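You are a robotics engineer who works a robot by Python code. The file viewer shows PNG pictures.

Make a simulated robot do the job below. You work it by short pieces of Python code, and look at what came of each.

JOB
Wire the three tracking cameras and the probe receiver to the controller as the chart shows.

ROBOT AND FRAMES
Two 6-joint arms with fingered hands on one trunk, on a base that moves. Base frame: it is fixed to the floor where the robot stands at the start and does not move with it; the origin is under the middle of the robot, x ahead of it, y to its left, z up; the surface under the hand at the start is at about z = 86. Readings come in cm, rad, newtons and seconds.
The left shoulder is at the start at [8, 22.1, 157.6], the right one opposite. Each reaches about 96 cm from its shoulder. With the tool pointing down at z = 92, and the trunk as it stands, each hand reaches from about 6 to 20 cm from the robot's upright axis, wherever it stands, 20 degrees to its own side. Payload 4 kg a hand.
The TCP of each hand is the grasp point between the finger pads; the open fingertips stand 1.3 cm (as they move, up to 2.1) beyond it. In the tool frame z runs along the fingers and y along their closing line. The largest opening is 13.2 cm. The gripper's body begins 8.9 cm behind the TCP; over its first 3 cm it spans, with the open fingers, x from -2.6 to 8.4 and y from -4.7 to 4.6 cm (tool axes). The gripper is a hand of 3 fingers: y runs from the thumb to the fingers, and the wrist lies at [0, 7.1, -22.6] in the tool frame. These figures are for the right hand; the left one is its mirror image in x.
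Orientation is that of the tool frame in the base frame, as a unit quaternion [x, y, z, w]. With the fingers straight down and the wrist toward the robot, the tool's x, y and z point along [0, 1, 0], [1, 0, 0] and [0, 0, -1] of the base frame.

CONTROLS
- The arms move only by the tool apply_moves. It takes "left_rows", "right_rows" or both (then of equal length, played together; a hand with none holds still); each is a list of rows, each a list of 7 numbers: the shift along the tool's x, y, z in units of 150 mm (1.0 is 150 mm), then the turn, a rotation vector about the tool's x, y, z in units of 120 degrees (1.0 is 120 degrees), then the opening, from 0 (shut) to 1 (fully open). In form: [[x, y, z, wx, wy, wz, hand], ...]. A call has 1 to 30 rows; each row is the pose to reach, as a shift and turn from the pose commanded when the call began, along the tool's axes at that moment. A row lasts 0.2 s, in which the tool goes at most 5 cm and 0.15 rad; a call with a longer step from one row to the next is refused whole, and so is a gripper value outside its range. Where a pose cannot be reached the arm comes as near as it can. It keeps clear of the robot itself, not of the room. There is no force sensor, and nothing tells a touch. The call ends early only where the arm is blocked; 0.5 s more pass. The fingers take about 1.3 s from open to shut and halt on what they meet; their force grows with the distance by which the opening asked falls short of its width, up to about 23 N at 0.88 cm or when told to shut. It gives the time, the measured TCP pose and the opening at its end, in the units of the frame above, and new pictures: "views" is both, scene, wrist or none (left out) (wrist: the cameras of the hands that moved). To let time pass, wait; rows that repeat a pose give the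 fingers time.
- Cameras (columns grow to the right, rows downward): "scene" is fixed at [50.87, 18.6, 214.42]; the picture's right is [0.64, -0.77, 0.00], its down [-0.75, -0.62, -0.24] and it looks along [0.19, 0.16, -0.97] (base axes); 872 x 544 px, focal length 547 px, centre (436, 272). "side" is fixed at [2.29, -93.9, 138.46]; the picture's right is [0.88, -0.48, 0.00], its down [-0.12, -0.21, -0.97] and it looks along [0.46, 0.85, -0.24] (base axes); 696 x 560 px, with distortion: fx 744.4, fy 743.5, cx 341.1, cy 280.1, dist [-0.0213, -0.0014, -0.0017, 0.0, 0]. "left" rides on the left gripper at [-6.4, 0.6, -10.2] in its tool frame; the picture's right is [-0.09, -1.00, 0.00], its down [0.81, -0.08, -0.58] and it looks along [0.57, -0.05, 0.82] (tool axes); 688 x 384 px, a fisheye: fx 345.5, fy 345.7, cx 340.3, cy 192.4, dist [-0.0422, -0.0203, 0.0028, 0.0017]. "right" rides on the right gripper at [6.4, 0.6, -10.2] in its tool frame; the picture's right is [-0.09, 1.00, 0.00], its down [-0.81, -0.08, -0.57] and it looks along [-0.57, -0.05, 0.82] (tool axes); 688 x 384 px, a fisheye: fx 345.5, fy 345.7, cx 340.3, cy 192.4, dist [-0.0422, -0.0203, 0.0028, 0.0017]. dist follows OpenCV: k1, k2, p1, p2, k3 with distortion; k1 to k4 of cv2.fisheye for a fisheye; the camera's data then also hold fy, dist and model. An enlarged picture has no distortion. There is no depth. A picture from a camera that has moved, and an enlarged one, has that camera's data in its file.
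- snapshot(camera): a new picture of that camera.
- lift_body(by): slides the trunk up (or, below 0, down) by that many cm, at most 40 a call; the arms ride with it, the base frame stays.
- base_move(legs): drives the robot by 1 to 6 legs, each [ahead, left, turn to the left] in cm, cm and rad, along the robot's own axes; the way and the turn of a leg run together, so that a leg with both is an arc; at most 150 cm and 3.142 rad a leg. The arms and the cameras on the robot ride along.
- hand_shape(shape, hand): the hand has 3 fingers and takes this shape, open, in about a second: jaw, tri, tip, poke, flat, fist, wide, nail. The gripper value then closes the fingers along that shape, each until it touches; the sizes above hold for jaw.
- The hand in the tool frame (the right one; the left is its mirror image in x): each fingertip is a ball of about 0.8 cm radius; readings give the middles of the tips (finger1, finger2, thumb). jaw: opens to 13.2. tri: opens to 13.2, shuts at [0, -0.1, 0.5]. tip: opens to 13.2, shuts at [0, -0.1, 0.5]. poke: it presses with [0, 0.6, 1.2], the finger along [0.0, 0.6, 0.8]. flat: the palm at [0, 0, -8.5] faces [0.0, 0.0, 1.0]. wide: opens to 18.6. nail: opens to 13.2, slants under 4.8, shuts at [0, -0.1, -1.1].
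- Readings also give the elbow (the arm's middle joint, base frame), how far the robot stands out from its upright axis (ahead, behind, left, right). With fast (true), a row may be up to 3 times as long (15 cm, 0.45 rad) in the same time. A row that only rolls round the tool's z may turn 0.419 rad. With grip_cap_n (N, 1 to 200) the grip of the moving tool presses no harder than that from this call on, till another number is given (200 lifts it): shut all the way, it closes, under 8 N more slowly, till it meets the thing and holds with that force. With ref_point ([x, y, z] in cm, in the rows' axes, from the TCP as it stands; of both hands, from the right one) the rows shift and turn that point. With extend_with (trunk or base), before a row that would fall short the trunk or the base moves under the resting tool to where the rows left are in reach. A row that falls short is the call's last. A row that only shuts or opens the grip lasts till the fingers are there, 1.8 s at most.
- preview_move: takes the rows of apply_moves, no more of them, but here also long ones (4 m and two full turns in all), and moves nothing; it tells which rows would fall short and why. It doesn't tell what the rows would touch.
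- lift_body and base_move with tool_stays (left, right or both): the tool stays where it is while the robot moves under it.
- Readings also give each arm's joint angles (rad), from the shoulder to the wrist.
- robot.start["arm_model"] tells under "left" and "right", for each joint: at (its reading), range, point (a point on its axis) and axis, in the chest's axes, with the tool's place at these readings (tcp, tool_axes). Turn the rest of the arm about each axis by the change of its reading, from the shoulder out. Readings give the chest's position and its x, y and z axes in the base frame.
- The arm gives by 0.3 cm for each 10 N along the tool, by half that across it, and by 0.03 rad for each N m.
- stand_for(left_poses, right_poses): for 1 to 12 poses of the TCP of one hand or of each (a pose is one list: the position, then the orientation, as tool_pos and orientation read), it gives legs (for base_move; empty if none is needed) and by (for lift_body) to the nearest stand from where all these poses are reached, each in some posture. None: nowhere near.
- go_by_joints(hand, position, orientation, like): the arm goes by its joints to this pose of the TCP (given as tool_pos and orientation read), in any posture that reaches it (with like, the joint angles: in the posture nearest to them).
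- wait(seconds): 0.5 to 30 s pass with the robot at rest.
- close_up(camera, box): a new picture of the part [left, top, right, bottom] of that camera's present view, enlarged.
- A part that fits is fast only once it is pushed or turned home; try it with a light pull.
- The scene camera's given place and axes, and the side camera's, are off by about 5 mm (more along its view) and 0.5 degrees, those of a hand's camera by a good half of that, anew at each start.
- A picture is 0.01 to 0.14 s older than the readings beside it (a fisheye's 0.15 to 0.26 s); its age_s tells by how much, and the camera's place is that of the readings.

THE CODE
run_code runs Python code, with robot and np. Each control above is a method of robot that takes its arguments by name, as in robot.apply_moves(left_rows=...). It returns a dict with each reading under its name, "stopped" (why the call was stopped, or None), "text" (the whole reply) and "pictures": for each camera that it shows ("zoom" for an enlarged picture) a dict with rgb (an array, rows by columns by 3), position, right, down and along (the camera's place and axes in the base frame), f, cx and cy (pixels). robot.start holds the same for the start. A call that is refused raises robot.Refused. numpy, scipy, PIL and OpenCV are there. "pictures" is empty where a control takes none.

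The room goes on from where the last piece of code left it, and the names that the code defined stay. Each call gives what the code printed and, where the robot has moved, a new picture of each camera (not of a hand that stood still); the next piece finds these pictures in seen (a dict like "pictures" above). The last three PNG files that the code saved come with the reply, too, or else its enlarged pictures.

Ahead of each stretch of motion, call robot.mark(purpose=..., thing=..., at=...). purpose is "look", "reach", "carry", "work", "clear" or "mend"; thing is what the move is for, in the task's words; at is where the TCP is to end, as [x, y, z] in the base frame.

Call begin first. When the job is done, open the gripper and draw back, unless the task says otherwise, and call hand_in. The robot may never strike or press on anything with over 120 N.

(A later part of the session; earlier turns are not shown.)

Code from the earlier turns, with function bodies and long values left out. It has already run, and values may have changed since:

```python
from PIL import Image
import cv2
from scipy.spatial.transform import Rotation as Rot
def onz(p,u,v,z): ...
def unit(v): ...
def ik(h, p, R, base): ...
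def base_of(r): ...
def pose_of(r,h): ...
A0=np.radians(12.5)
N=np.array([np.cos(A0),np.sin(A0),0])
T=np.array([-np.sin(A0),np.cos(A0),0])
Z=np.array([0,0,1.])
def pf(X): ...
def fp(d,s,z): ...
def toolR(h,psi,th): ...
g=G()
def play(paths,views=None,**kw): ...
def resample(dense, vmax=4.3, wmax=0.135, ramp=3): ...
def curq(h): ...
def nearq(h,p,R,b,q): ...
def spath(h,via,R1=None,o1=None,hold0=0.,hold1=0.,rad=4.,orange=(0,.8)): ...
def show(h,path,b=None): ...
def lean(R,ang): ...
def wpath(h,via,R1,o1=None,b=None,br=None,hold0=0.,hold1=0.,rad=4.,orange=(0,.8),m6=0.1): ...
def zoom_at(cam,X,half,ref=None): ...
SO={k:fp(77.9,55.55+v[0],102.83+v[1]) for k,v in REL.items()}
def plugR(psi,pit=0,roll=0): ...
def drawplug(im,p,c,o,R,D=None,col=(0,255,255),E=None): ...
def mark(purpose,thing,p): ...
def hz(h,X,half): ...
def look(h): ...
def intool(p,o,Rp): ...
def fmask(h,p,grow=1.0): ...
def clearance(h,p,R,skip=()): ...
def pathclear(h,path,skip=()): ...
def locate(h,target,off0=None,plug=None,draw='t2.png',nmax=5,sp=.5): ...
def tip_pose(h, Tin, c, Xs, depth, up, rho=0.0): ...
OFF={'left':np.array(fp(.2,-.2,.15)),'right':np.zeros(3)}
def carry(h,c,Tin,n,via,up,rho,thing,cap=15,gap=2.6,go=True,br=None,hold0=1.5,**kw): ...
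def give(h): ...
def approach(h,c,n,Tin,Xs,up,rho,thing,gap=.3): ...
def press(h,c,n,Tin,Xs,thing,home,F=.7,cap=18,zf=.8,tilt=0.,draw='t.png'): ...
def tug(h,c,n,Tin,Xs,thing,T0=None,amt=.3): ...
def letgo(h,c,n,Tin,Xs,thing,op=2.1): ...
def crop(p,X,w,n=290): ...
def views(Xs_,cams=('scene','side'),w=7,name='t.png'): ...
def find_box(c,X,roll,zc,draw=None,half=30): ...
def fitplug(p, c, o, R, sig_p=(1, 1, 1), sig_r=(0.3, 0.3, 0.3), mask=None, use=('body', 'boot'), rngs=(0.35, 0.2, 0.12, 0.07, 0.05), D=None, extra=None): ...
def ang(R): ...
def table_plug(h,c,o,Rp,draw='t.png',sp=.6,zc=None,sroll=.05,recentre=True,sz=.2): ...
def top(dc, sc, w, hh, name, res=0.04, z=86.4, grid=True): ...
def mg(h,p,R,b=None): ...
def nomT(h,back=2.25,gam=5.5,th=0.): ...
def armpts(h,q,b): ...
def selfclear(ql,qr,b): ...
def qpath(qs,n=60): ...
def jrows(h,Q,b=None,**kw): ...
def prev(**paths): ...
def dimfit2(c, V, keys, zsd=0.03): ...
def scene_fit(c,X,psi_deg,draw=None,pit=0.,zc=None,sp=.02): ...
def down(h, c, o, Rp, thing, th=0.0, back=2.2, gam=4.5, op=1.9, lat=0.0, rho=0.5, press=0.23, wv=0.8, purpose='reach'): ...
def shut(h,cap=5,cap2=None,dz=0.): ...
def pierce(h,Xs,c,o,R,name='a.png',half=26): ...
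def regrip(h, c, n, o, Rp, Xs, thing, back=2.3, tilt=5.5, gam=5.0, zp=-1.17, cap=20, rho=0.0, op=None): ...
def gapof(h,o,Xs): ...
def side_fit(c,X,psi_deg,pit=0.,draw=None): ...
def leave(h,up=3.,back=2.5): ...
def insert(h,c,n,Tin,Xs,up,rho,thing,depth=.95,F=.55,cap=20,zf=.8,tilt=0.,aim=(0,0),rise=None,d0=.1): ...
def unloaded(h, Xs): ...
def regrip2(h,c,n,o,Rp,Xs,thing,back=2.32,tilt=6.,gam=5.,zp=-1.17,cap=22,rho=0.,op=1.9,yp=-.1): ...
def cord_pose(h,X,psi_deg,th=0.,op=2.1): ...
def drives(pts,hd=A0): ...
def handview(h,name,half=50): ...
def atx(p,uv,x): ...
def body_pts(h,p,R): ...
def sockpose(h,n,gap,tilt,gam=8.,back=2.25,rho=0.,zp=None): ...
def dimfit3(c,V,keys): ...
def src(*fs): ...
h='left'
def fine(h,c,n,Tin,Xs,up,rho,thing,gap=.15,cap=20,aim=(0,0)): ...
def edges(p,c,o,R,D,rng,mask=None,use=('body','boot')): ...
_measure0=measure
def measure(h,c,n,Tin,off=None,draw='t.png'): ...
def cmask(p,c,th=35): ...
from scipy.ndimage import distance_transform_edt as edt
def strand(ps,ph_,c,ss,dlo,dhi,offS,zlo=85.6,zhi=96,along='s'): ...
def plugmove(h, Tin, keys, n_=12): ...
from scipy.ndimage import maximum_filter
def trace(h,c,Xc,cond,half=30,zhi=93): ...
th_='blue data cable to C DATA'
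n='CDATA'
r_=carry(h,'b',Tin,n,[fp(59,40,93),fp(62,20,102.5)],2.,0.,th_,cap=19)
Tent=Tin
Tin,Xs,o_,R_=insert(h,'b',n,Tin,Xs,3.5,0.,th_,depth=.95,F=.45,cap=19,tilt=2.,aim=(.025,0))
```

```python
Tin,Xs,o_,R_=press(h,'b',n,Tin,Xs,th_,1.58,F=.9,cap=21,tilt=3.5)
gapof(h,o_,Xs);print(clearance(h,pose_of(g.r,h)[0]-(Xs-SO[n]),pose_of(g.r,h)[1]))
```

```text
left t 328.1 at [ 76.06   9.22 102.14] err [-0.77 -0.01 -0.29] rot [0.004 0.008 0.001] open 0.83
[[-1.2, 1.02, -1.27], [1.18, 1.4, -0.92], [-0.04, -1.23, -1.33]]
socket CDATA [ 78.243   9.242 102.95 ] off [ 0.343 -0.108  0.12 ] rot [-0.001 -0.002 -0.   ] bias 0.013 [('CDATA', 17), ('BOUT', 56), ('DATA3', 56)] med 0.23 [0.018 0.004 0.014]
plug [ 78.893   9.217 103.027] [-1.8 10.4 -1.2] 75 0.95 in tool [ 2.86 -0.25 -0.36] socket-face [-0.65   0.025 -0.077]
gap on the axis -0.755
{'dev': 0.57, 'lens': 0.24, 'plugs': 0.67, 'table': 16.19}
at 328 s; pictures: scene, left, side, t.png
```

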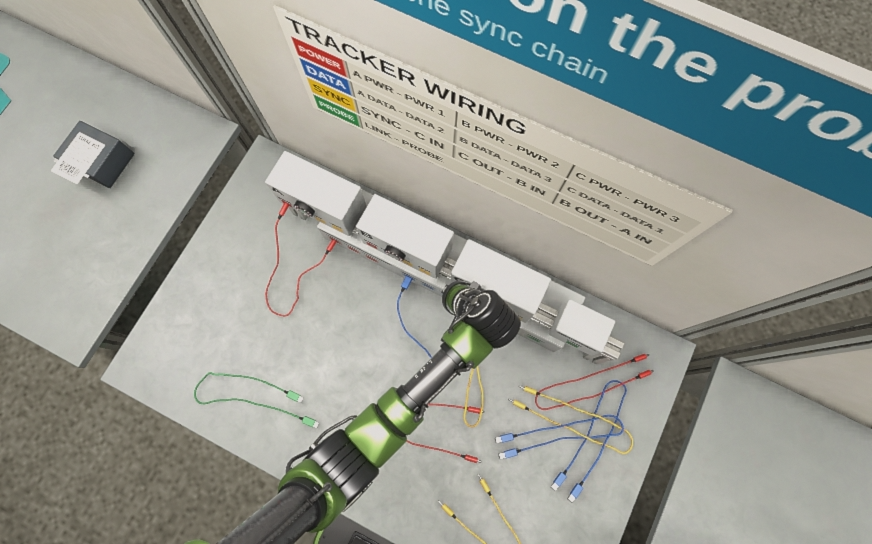

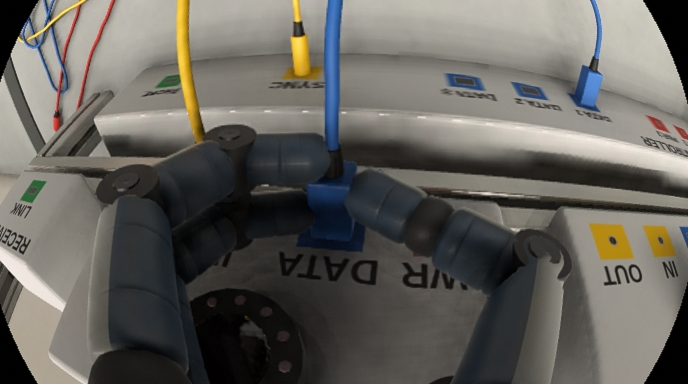

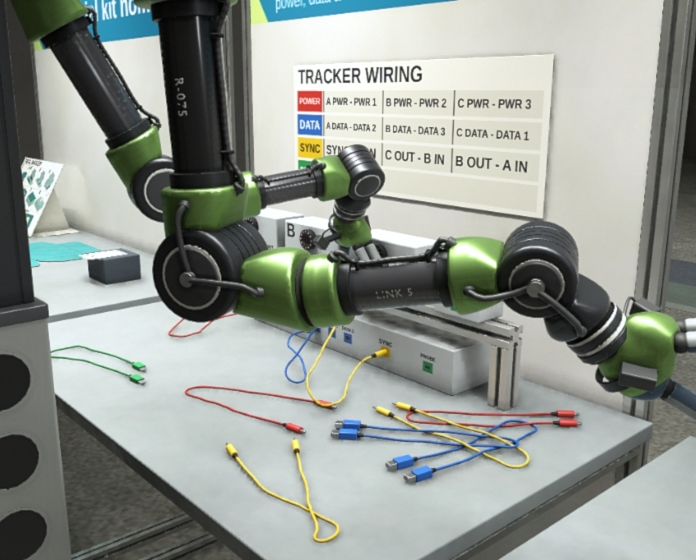

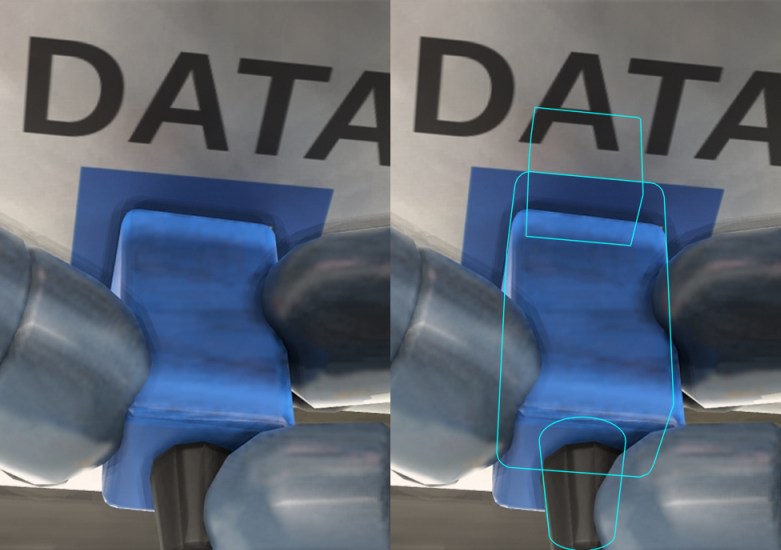

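```python
def measure(h,c,n,Tin,off=None,draw='t.png'):
    if not(g.nopin and c in 'bg'): return _measure0(h,c,n,Tin,off,draw)
    look(h);t,Rt=g.last[h]['_tool'];o=t+Rt@Tin[0];Rp=Rt@Tin[1]
    Xs=locate(h,n,off0=off,plug=(c,o,Rp),draw=None)
    ps=np.arctan2(Rp[1,0],Rp[0,0]);gp=max(0,(Xs-o)@N);pz=hz(h,Xs-N*(gp+1.2),75);mk=fmask(h,pz)
    def ex(o,R):
        e=o+R[:,0]*((Xs-o)@N+.3)-Xs;return np.r_[e@T/.05,e[2]/.03,min(0,(Xs-o)@N+.08)/.01]
    fits=[fitplug(pz,c,Xs-N*g_,plugR(ps,.03,0),sig_p=(.3,.3,.3),sig_r=(.03,.05,.06),mask=mk,extra=ex,rngs=(.16,.1,.07,.05)) for g_ in(gp,gp+.2,gp+.4)]
    o,Rp,inf=min(fits,key=lambda f_:(f_[2]['med']+.1)/f_[2]['n'])
    Tn=intool(pz,o,Rp);print('plug',pf(o).round(3),ang(Rp),inf['n'],inf['med'],'in tool',Tn[0].round(2),'socket-face',pf(Xs-o).round(3))
    if draw:
        pz=hz(h,o-Rp[:,0]*.9,70);im=drawplug(pz['rgb'].copy(),pz,c,o,Rp)
        Image.fromarray(cv2.resize(np.hstack([pz['rgb'][::-1,::-1][:,100:-100],im[::-1,::-1][:,100:-100]]),None,fx=.7,fy=.7,interpolation=cv2.INTER_AREA)).save(draw)
    return Tn,Xs,o,Rp
Tin,Xs,o_,R_=measure(h,'b',n,Tent,Xs-SO[n]);gapof(h,o_,Xs)
```

```text
socket CDATA [ 78.237   9.241 102.954] off [ 0.337 -0.109  0.124] rot [-0.002 -0.002 -0.001] bias 0.012 [('CDATA', 17), ('BOUT', 56), ('DATA3', 56)] med 0.22 [0.018 0.005 0.013]
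plug [ 78.221   9.276 102.959] [-1.6  1.3  1.1] 95 0.2 in tool [ 2.19 -0.23 -0.42] socket-face [ 0.017 -0.035 -0.005]
gap on the axis 0.010
at 328 s; pictures: t.png
```

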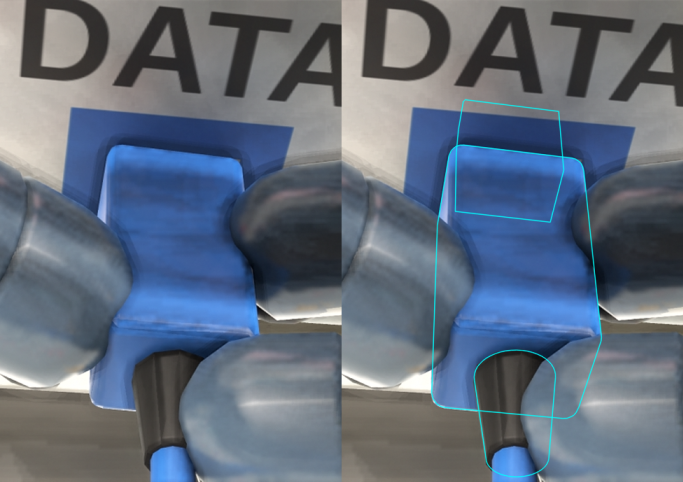

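```python
Tin,Xs,o_,R_=tug(h,'b',n,Tin,Xs,th_,T0=Tent)
gp=gapof(h,o_,Xs)
if gp<.1:
    Tin,Xs,o_,R_=letgo(h,'b',n,Tin,Xs,th_,op=2.3);gapof(h,o_,Xs);g.nopin=False
    top(62,-14,64,56,'top.png',.06)
```

```text
left t 329.1 at [ 76.11   9.26 101.91] err [ 0.22 -0.03  0.05] rot [ 0.    -0.001  0.001] open 0.83
socket CDATA [ 78.167   9.24  102.991] off [ 0.267 -0.11   0.161] rot [-0.001 -0.005 -0.004] bias 0.012 [('CDATA', 24), ('BOUT', 56), ('DATA3', 56)] med 0.22 [0.018 0.004 0.013]
plug [ 78.129   9.275 102.977] [-1.4  3.6  1.8] 95 0.23 in tool [ 2.25 -0.23 -0.53] socket-face [ 0.038 -0.035  0.014]
gap on the axis 0.056
left t 329.8 at [ 76.02   9.3  101.85] err [ 0.    0.02 -0.11] rot [ 0.001  0.001 -0.001] open 2.28
socket CDATA [ 78.281   9.252 102.95 ] off [ 0.381 -0.098  0.12 ] rot [-0.002 -0.004 -0.001] bias 0.010 [('CDATA', 30), ('CPWR', 11), ('BOUT', 56), ('DATA3', 56)] med 0.21 [0.016 0.003 0.012]
plug [ 78.228   9.286 102.92 ] [-1.8  3.9  0.4] 147 0.29 in tool [ 2.3  -0.15 -0.63] socket-face [ 0.053 -0.035  0.03 ]
gap on the axis 0.093
at 330 s; pictures: scene, left, side, t.png, top.png
```

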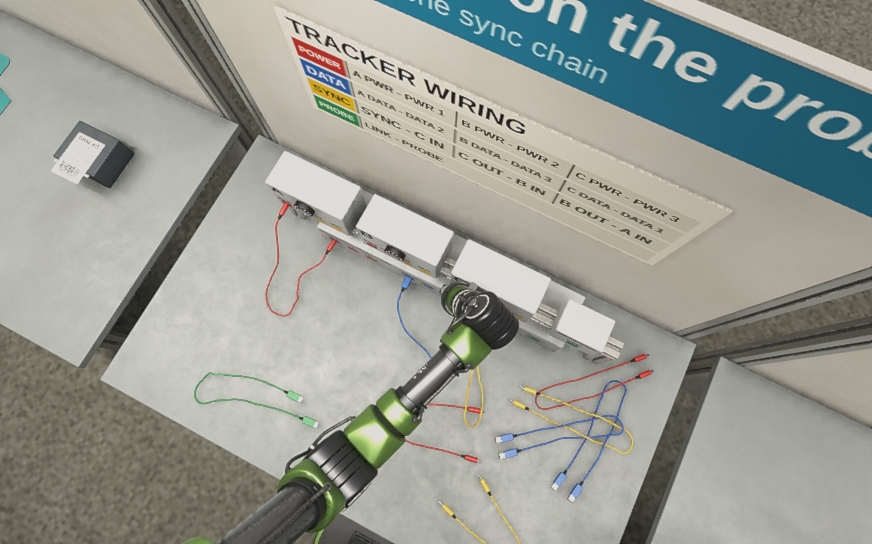

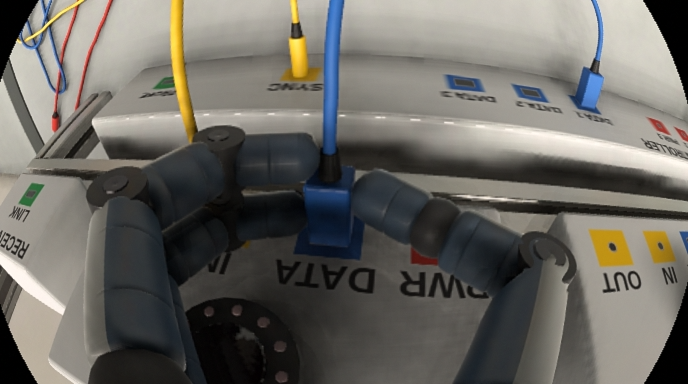

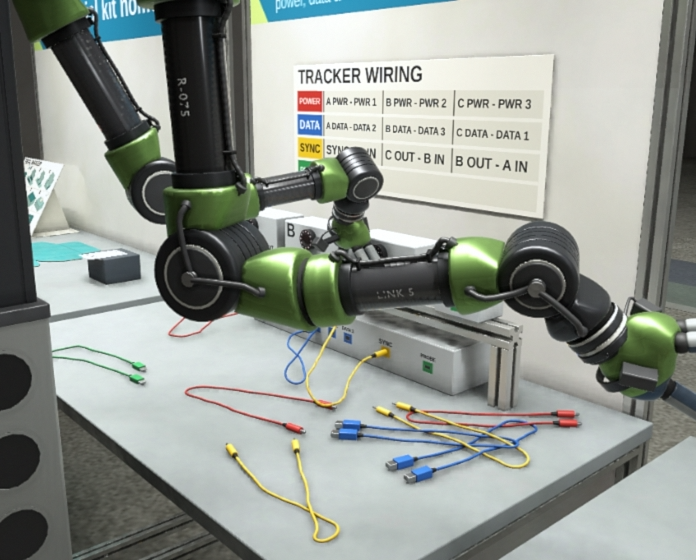

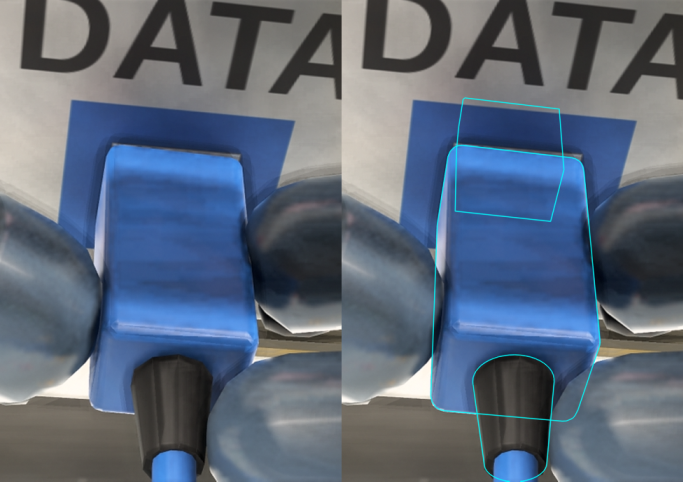

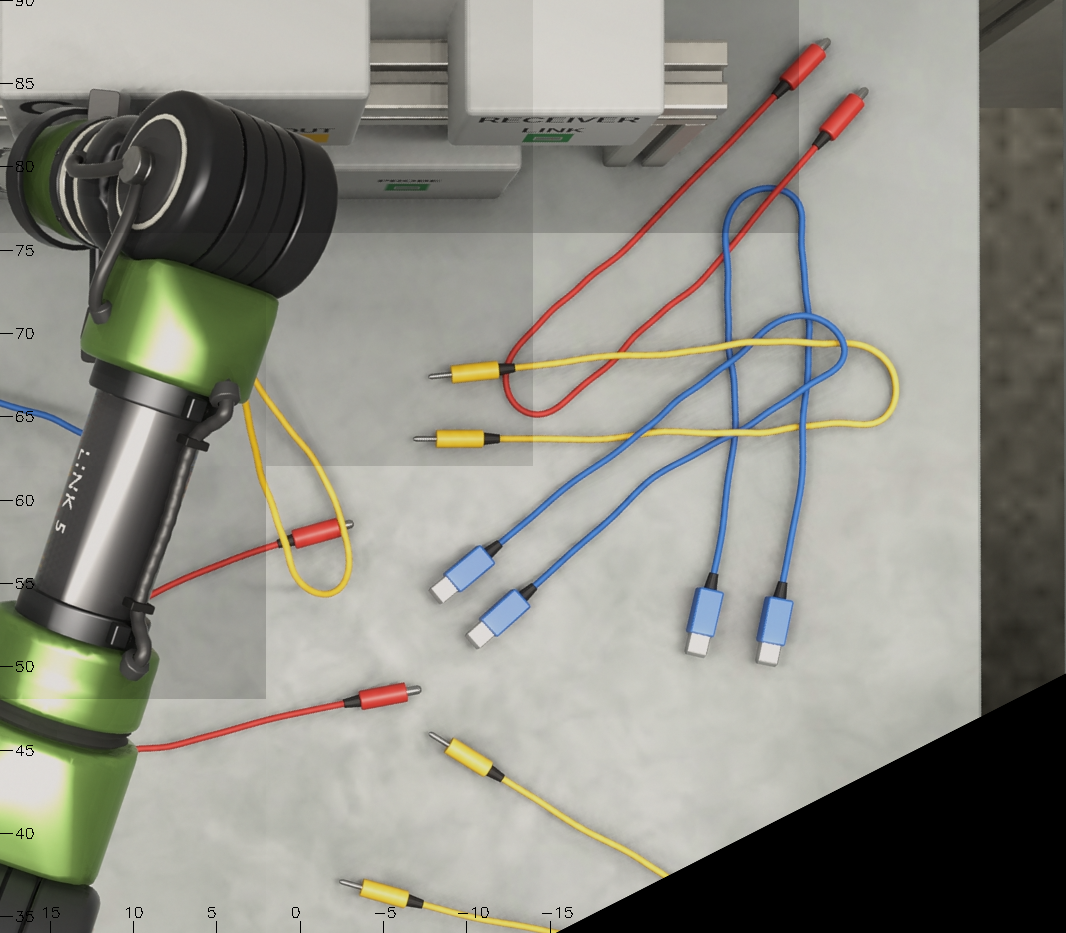

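```python
top(70,-27,22,22,'top.png',.022)
Image.fromarray(zoom_at('side',fp(68,-28,86.5),50)['rgb']).save('a.png')
Image.fromarray(zoom_at('side',fp(72,-28,86.5),28)['rgb']).save('t.png')
```

```text
at 330 s; pictures: top.png, a.png, t.png
```

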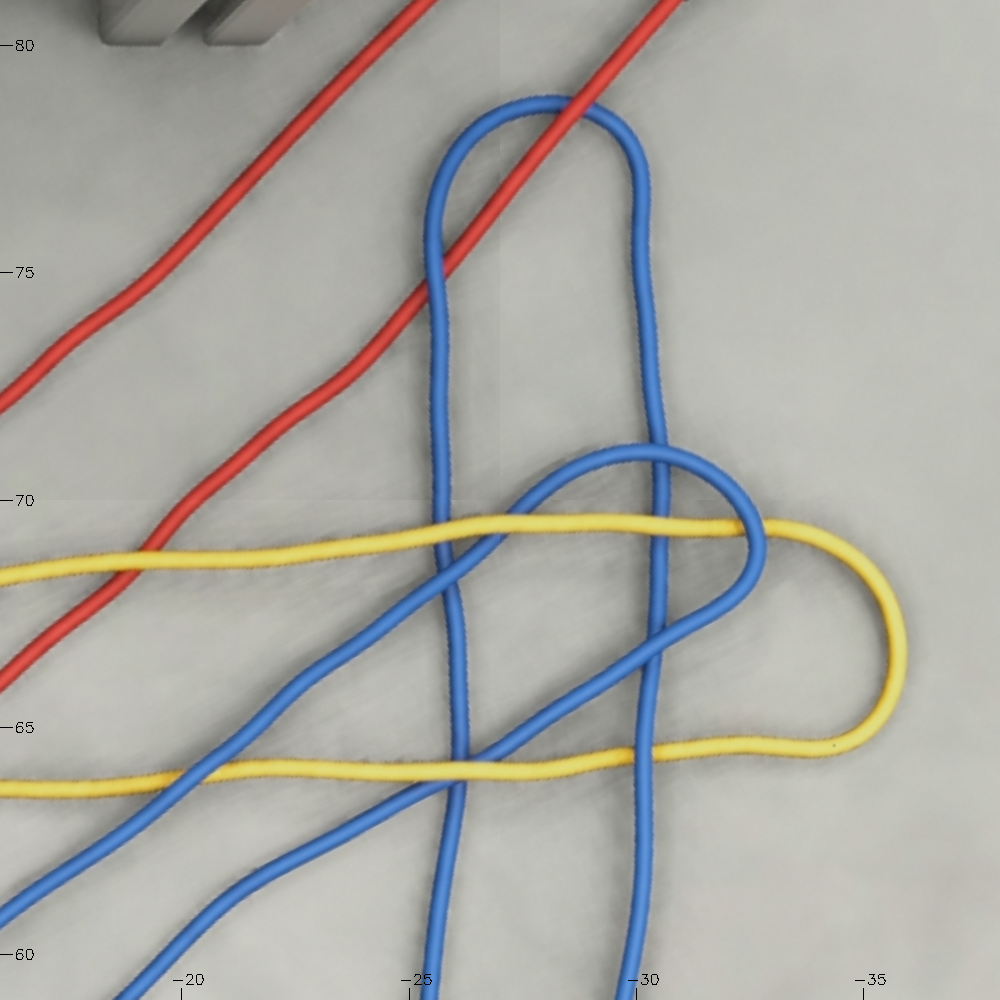

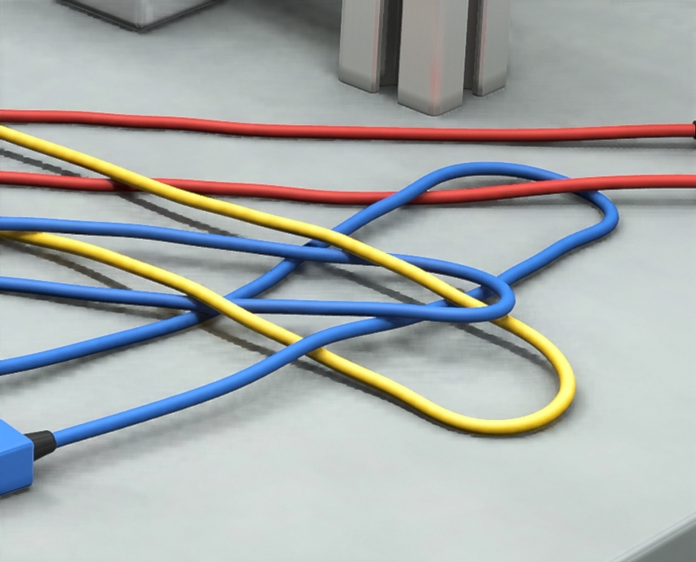

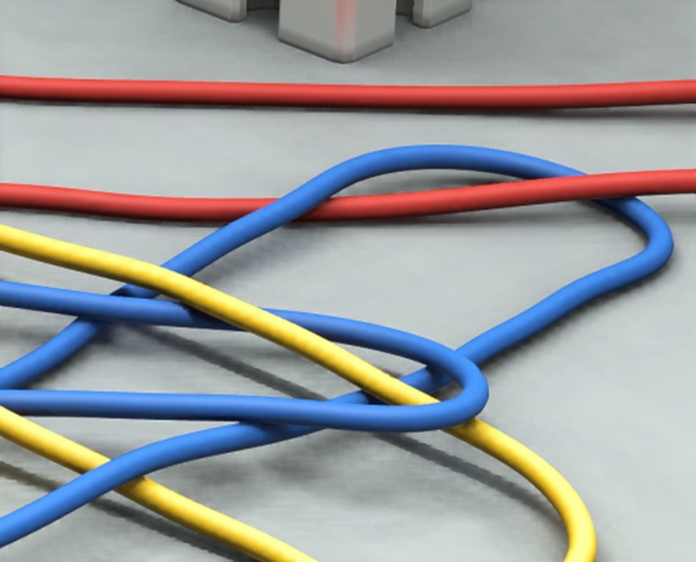

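```python
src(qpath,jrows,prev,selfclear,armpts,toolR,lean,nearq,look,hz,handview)
b_=base_of(g.r)
for hd in(0,90,135,180,-90):
    for X_ in[(66.7,-35.7,86.3),(66.5,-58,106),(48,-35,118),(32,-10,87)]:
        pc,Rc=cord_pose('right',fp(*X_),hd,0,1.3);pc[2]+=X_[2]-86.3
        print(hd,X_,[(np.round(x[0],2),round(float(x[1]),2)) for x in ik('right',pc,Rc,b_)][:1])
print(curq('right'),curq('left'))
```

```text
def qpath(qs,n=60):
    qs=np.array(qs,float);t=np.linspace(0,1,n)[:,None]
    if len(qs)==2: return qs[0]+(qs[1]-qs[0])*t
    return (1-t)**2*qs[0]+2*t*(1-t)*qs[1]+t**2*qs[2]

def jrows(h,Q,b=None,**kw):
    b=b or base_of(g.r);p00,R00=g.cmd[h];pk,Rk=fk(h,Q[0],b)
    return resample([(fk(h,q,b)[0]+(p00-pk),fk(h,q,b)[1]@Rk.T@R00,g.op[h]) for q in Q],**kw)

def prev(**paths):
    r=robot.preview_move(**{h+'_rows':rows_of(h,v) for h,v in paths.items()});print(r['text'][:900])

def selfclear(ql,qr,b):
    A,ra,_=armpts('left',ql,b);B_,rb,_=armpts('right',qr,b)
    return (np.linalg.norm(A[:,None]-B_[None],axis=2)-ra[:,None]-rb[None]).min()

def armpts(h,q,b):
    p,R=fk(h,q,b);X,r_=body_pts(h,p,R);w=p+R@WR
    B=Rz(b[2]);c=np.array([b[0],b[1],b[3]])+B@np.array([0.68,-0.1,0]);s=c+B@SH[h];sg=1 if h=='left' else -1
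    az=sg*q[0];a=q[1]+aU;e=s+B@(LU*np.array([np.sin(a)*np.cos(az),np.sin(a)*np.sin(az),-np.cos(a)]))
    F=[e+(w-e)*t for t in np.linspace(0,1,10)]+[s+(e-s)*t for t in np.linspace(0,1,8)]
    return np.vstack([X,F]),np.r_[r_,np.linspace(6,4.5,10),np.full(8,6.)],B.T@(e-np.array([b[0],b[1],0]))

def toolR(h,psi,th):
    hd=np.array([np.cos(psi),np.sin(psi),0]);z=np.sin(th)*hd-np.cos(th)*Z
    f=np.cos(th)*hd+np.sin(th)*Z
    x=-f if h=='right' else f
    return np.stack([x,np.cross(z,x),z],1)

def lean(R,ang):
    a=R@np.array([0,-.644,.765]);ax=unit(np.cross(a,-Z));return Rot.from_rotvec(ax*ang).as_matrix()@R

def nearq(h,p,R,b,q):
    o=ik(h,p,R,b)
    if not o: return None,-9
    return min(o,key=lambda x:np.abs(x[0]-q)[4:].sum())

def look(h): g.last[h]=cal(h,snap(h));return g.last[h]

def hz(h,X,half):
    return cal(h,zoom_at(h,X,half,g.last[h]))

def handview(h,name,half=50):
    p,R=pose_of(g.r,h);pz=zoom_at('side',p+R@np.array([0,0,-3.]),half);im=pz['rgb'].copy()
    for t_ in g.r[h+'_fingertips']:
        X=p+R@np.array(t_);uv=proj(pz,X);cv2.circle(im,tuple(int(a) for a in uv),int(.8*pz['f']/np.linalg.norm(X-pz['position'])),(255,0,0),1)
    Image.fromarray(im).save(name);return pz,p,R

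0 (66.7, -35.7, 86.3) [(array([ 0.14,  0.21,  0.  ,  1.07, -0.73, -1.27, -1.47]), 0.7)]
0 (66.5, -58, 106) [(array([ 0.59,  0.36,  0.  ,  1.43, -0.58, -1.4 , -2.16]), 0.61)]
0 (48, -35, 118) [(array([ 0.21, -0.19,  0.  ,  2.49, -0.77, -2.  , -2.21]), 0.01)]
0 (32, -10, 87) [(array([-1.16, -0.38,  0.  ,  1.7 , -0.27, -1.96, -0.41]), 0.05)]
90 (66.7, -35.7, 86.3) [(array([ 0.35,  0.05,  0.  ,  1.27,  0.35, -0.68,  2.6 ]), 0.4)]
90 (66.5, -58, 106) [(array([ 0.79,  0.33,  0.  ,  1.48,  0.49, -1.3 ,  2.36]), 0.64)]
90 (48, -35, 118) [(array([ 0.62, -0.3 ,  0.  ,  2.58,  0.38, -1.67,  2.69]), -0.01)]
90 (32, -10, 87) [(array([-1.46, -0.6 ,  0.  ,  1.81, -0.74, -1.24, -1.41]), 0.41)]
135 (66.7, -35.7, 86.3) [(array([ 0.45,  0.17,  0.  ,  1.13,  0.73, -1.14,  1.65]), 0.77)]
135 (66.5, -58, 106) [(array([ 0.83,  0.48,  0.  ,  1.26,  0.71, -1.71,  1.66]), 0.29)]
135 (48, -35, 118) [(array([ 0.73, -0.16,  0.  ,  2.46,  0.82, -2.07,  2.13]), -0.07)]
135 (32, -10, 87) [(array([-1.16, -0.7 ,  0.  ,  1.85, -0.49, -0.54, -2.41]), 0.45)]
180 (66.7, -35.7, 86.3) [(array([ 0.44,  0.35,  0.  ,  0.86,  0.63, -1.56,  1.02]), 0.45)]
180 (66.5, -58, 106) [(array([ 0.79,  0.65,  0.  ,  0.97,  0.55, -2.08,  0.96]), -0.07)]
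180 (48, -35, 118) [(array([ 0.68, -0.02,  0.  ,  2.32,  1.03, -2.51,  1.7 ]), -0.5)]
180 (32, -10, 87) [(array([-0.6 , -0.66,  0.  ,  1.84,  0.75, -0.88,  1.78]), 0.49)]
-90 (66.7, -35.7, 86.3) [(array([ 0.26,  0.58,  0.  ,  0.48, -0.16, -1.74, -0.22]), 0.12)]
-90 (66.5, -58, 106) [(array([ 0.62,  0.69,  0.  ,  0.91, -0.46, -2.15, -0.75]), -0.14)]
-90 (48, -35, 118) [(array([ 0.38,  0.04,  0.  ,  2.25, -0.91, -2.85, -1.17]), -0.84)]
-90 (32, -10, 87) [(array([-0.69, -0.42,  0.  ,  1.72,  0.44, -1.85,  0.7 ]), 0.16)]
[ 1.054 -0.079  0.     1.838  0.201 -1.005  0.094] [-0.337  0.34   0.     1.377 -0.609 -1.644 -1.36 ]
at 330 s; pictures: none, as the robot has not moved
```

```python
oB1a,RB1a=scene_fit('b',fp(55.8,-10.2,86.6),130);oB1b,RB1b=scene_fit('b',fp(53.2,-12.4,86.6),130)
u=unit((RB1a[:,0]+RB1b[:,0])*[1,1,0]);v=np.cross(Z,u);psi=np.degrees(np.arctan2(u[1],u[0])-A0);print(psi,(oB1b-oB1a)@u,(oB1b-oB1a)@v)
Ca=oB1a-RB1a[:,0]*1.4;Cb=oB1b-RB1b[:,0]*1.4
opL=(Cb-Ca)@v-1.7;Xm=(Ca+Cb)/2+u*.55
pP,RP=cord_pose('left',Xm,psi,0,opL);pP[2]+=1.27
print(opL,[(np.round(x[0],2),round(float(x[1]),2)) for x in ik('left',pP,RP,b_)])
hl='left';hr='right'
pathL=resample(wpath(hl,leave(hl,3.5,3.5)+[fp(62,-2,102),pP+Z*6,pP+Z*2.],RP,opL/13.2,hold0=4,hold1=2,rad=5));show(hl,pathL);print(pathclear(hl,pathL,('CDATA',)))
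XU=fp(65.0,-35.15,86.2)
pU,RU=cord_pose(hr,XU,137,0,1.3);qU=ik(hr,pU+Z*2.2,RU,b_)[0][0];print(qU)
```

```text
scene plug [55.06 -9.05 86.63] [130.1  -0.2   2.7] 134 0.42
scene plug [ 52.36 -11.24  86.62] [132.7  -0.3   4.2] 133 0.66
131.41178052934893 0.14075822181480901 3.470367285162484
1.7056453707542627 [(array([-0.65,  0.27,  0.  ,  1.03,  0.68, -1.49,  1.24]), 0.52), (array([-0.65,  0.27,  0.  ,  1.03, -2.46,  1.49, -1.91]), 0.41)]
left 24 rows; min margin 0.18 jump 0.16 q end [-0.65  0.24  0.    1.12  0.68 -1.55  1.28] tilt max 38 zmin 89.1
{'dev': 0.67, 'lens': 0.0, 'plugs': 1.73, 'table': 3.35}
[ 0.455  0.098  0.     1.283  0.71  -1.229  1.683]
at 330 s; pictures: 1321_zoom.png, 1322_zoom.png
```

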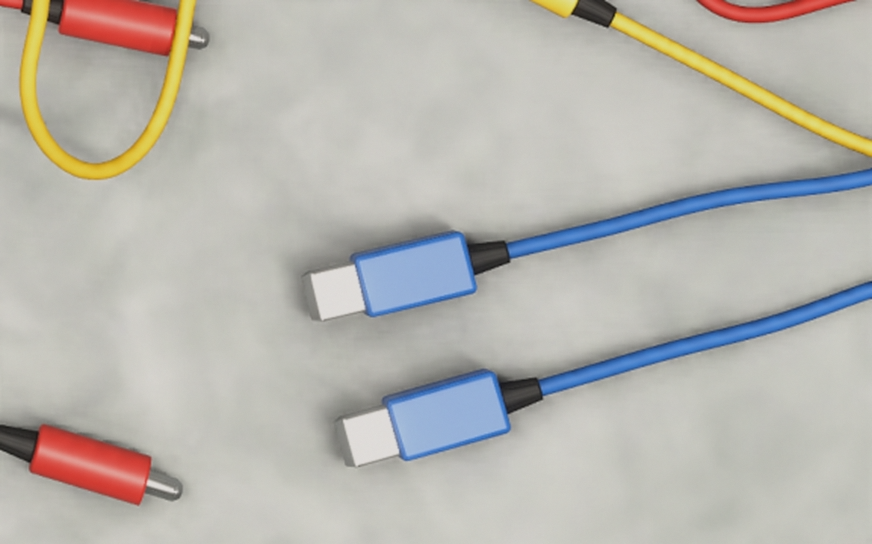

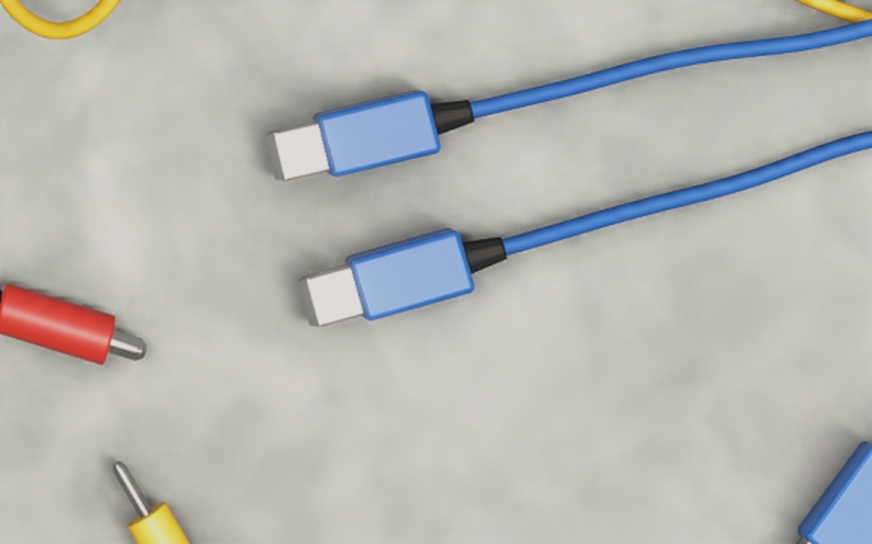

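```python
robot.mark(purpose='reach',thing='yellow sync cable woven through the blue ones',at=[round(float(x),1) for x in pU])
r=robot.hand_shape(shape='nail',hand='right');g.r=r;g.shape['right']='nail';g.op['right']=1.0;print(r['right_opening'],pf(r['right_tool_pos']))
dense=wpath(hr,[pU+Z*12-T*5,pU+Z*5,pU+Z*2.2],RU,1.3/13.2,hold0=0,hold1=3,rad=6)
pathR=resample(dense);show(hr,pathR);print(pathclear(hr,pathR))
nn=max(len(pathL),len(pathR));pL=pathL+[pathL[-1]]*(nn-len(pathL));pR=pathR+[pathR[-1]]*(nn-len(pathR))
def both_clear(pL,pR):
    b=base_of(g.r);ql,qr=curq('left'),curq('right');out=[]
    for a,c in zip(pL,pR):
        ql=nearq('left',a[0],a[1],b,ql)[0];qr=nearq('right',c[0],c[1],b,qr)[0];out.append(selfclear(ql,qr,b))
    return np.round(min(out),1)
print(both_clear(pL,pR));prev(left=pL,right=pR)
```

```text
13.03 [ 53.612 -70.454 112.8  ]
right 17 rows; min margin 0.64 jump 0.14 q end [ 0.46  0.1   0.    1.28  0.71 -1.23  1.68] tilt max 81 zmin 88.0
{'dev': 13.54, 'lens': 38.21, 'plugs': 35.52, 'table': 2.28}
14.9
every row is in reach
left fingertips at the last pose, as now bent (base frame): [[57.4, 2.2, 90.1], [55.5, 3.6, 90.0], [54.0, -0.4, 90.2]]
right fingertips at the last pose, as now bent (base frame): [[68.5, -27.3, 87.3], [66.5, -26.1, 87.3], [74.9, -14.1, 87.5]]
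at 331 s; pictures: scene, right, side
```

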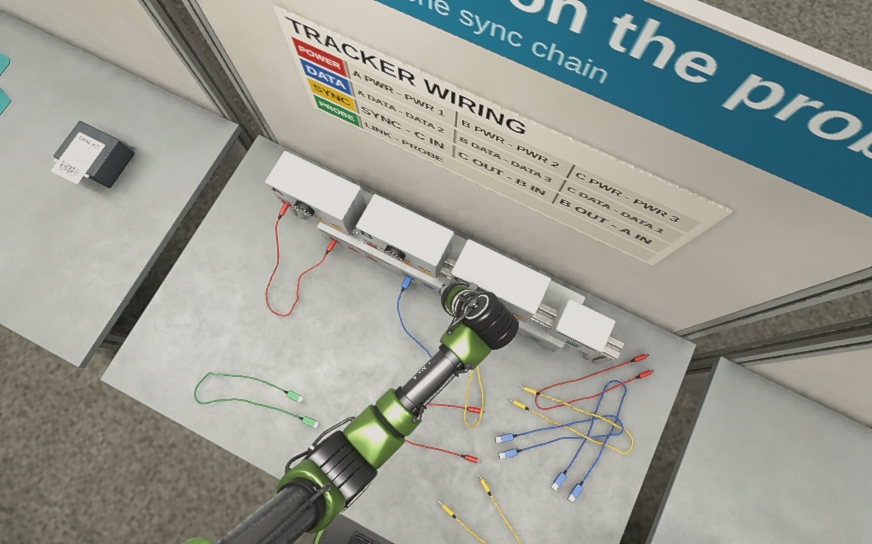

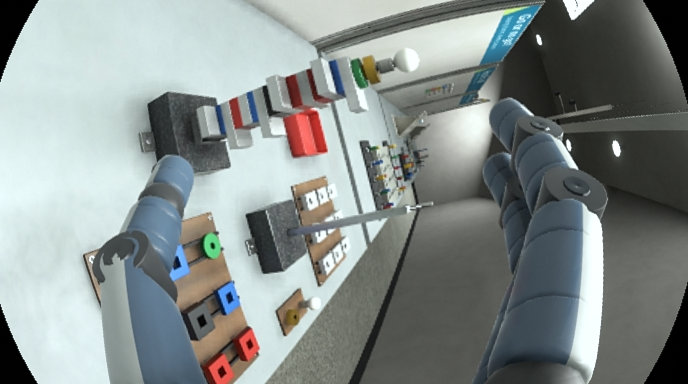

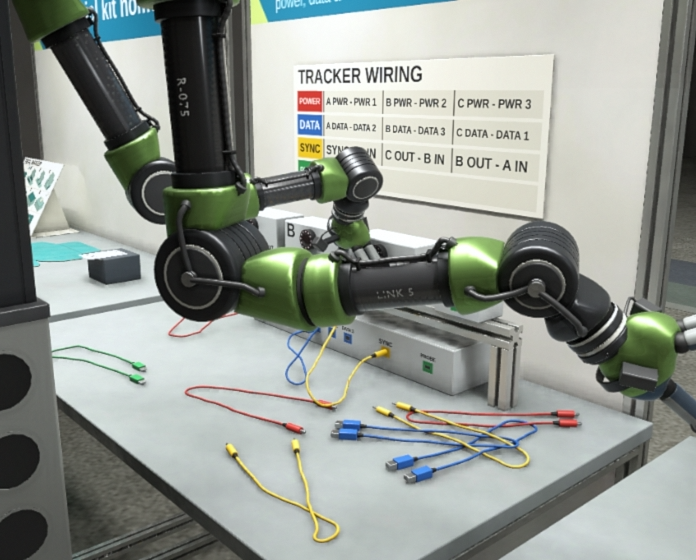

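```python
play({'left':pL,'right':pR})
look('left');look('right')
oa,Ra=table_plug(hl,'b',oB1a,RB1a,draw=None);ob,Rb=table_plug(hl,'b',oB1b,RB1b,draw=None)
def cord_on_table(h,c,cond,z=86.2,step=14):
    ph_=g.last[h];mh=cmask(ph_,c,25);dist=edt(mh);pts=np.argwhere((dist>=maximum_filter(dist,3)-.3)&(dist>3.));sel=[]
    for y,x in pts:
        if cond(x,y) and all(np.hypot(y-a,x-b_)>step for a,b_ in sel): sel.append((y,x))
    X=np.array([onz(ph_,x,y,z) for y,x in sel]);t,R=ph_['_tool']
    for (y,x),P_ in zip(sel,X): print((int(x),int(y)),pf(P_).round(2),(R.T@(P_-t)).round(2))
    return X
cord_on_table(hr,'y',lambda x,y:250<x<440 and 60<y<300)
```

```text
left t 336.1 at [ 54.32 -10.84  89.03] err [ 0.01 -0.1  -0.04] rot [ 0.004 -0.    -0.   ] open 1.75
right t 336.1 at [ 65.16 -35.25  88.03] err [ 0.19 -0.06  0.03] rot [ 0.001 -0.003  0.   ] open 1.39
table plug [55.07 -8.97 86.52] [129.5   0.4  -0.6] 141 0.17 in tool [0.8  1.84 2.57] tool-cmd [-0.09 -0.06  0.01]
table plug [ 52.42 -11.12  86.55] [131.5   0.4   0.7] 182 0.14 in tool [ 0.95 -1.56  2.53] tool-cmd [-0.09 -0.06  0.01]
(254, 100) [ 68.75 -34.98  86.2 ] [ 2.33 -2.85  1.65]
(269, 100) [ 68.3  -35.34  86.2 ] [ 2.25 -2.28  1.65]
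(284, 103) [ 67.79 -35.6   86.2 ] [ 2.05 -1.74  1.64]
(298, 109) [ 67.24 -35.75  86.2 ] [ 1.75 -1.26  1.64]
(314, 120) [ 66.5  -35.79  86.2 ] [ 1.24 -0.73  1.64]
(323, 131) [ 65.95 -35.66  86.2 ] [ 0.75 -0.44  1.64]
(328, 145) [ 65.42 -35.33  86.2 ] [ 0.14 -0.32  1.64]
(328, 160) [ 64.98 -34.82  86.2 ] [-0.53 -0.39  1.64]
(321, 174) [ 64.77 -34.13  86.2 ] [-1.15 -0.75  1.63]
(258, 251) [ 64.29 -28.6   86.2 ] [-5.29 -4.46  1.62]
(251, 265) [ 64.01 -27.44  86.2 ] [-6.28 -5.11  1.62]
at 336 s; pictures: scene, right, left, side, 1330_zoom.png, 1332_zoom.png
```

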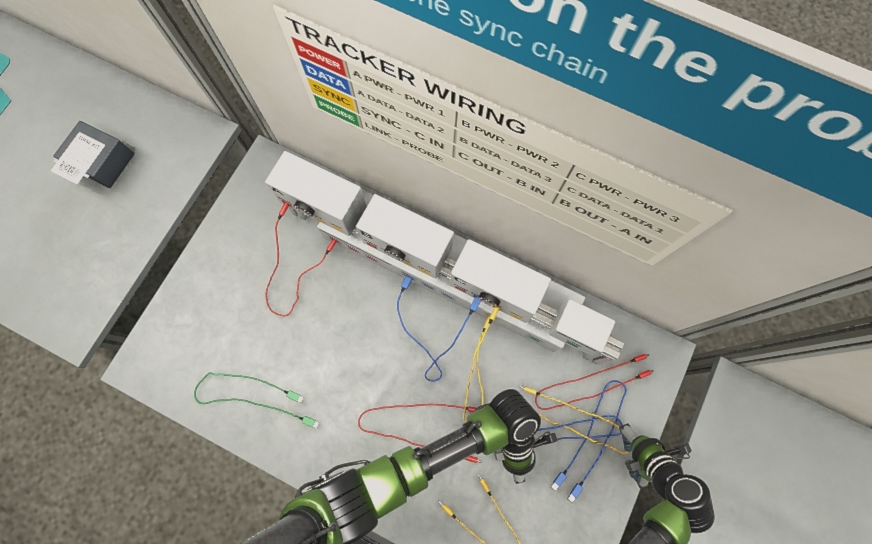

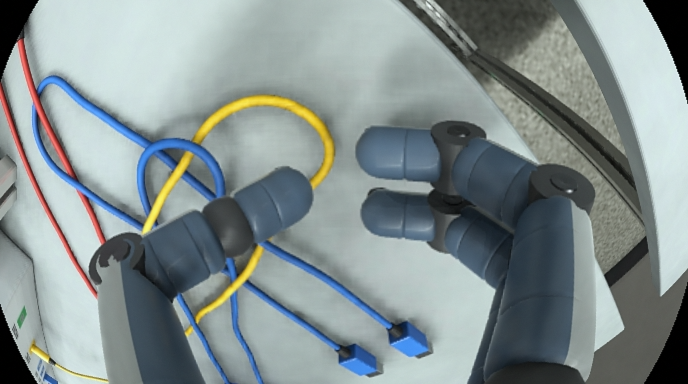

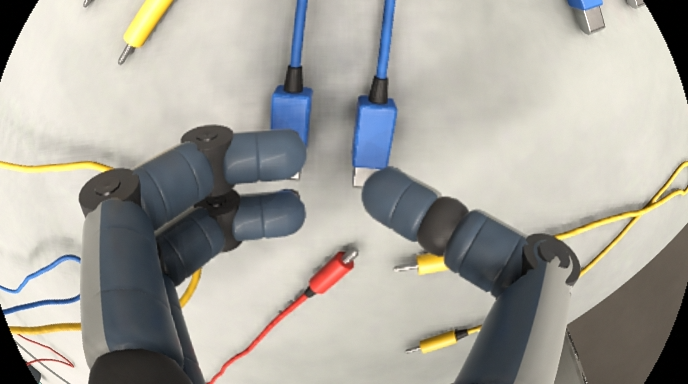

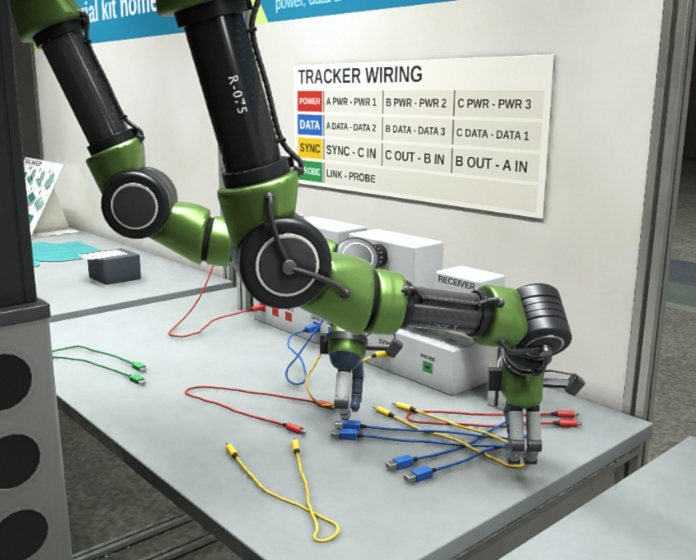

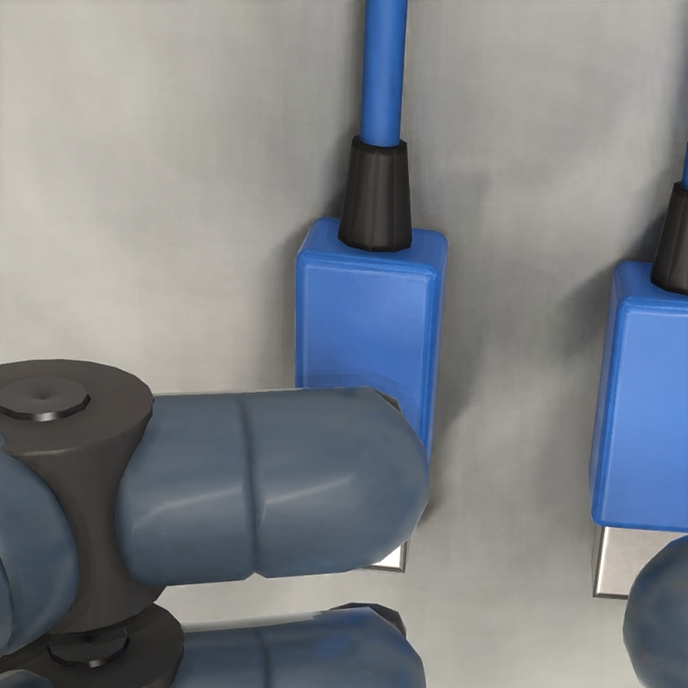

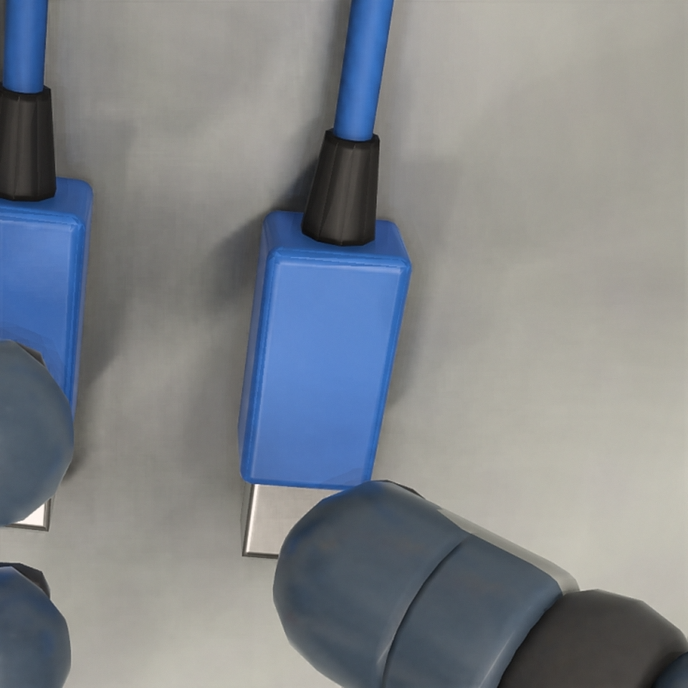

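```python
pl0,Rl0=g.cmd[hl];pr0,Rr0=g.cmd[hr]
pl1=pl0+Rl0@np.array([0,.19,0])-Z*2.22;pr1=pr0+Rr0@np.array([.1,-.28,0])-Z*2.38
fl=np.array(g.r['left_fingertips']);fr=np.array(g.r['right_fingertips'])
rows=lambda p0,p1,R,o:[(p0+(p1-p0)*np.array([a,a,b_]),R,o) for a,b_ in((.5,.25),(1,.6),(1,.87),(1,1))]
mark('work','hold the blue plugs and pinch the yellow sync cable',pr1)
play({hl:rows(pl0,pl1,Rl0,g.op[hl]),hr:rows(pr0,pr1,Rr0,g.op[hr])})
print((fl-np.array(g.r['left_fingertips']))[:,2],(fr-np.array(g.r['right_fingertips']))[:,2])
Image.fromarray(np.hstack([crop(zoom_at('side',X,22),X,8,450) for X in(fp(54,-11,87.5),fp(65,-35,87))])).save('a.png')
```

```text
left t 337.4 at [ 54.44 -10.6   87.09] err [-0.02  0.02  0.24] rot [-0.001  0.003 -0.   ] open 1.8
right t 337.4 at [ 65.35 -35.22  85.69] err [ 0.12 -0.17  0.07] rot [ 0.003 -0.004  0.   ] open 1.36
[0.   0.   0.09] [0.   0.12 0.03]
at 338 s; pictures: scene, right, left, side, a.png
```

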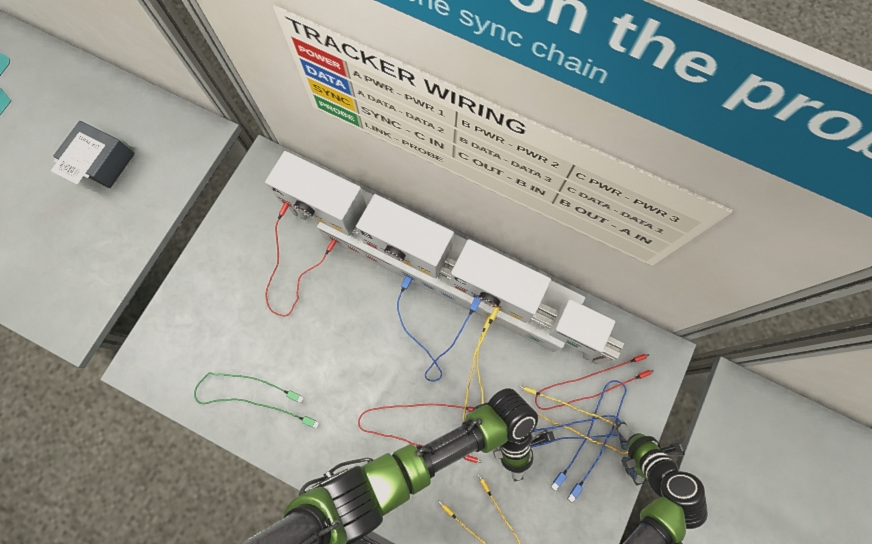

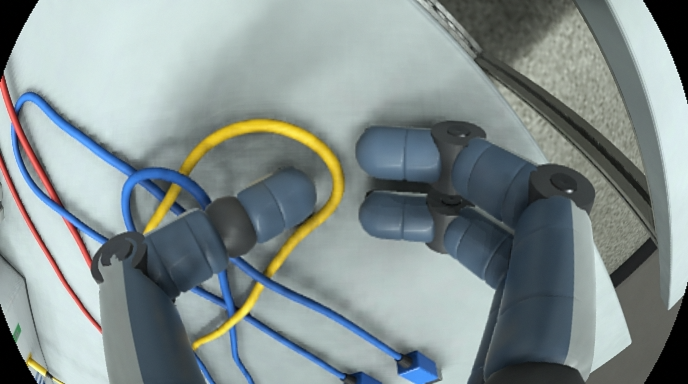

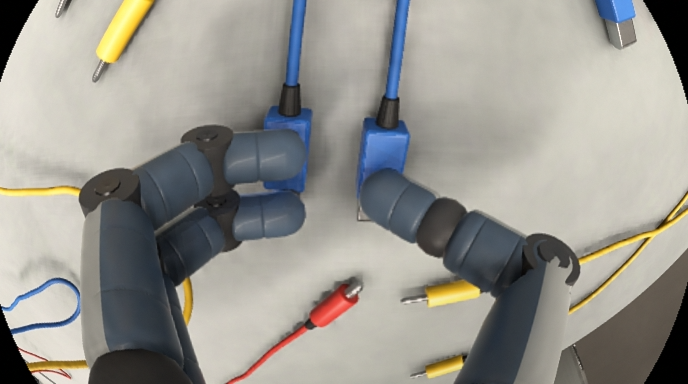

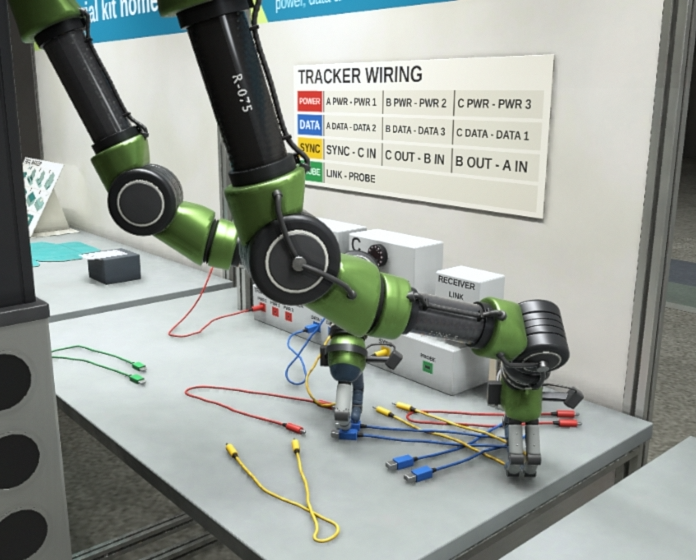

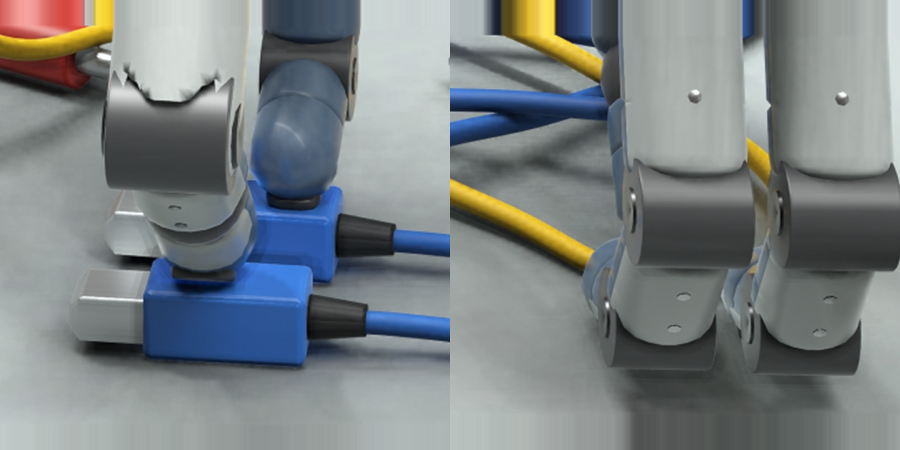

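```python
thy='yellow sync cable woven through the blue ones'
shut(hr,9,dz=-.08)
pr1,Rr0=g.cmd[hr]
mark('work',thy,pr1+fp(1,-9,5))
play({hr:resample(spath(hr,[pr1+Z*.8,pr1+fp(1,-9,5)],rad=1),vmax=1.6,ramp=2)});print(g.r['right_fingertips'])
top(65,-26,40,34,'top.png',.045)
```

```text
right t 340.9 at [ 65.45 -35.18  85.58] err [ 0.22 -0.13  0.04] rot [ 0.003 -0.004  0.   ] open 0.01
[[1.21, 0.52, -1.22], [-1.19, 0.52, -1.25], [-0.01, -0.67, -1.43]]
right t 343.1 at [ 66.28 -44.39  90.54] err [ 0.05 -0.34  0.  ] rot [ 0.003 -0.004  0.   ] open 0.01
[[1.18, 0.4, -1.15], [-1.18, 0.43, -1.14], [-0.06, -0.48, -1.39]]
at 343 s; pictures: scene, right, side, top.png
```

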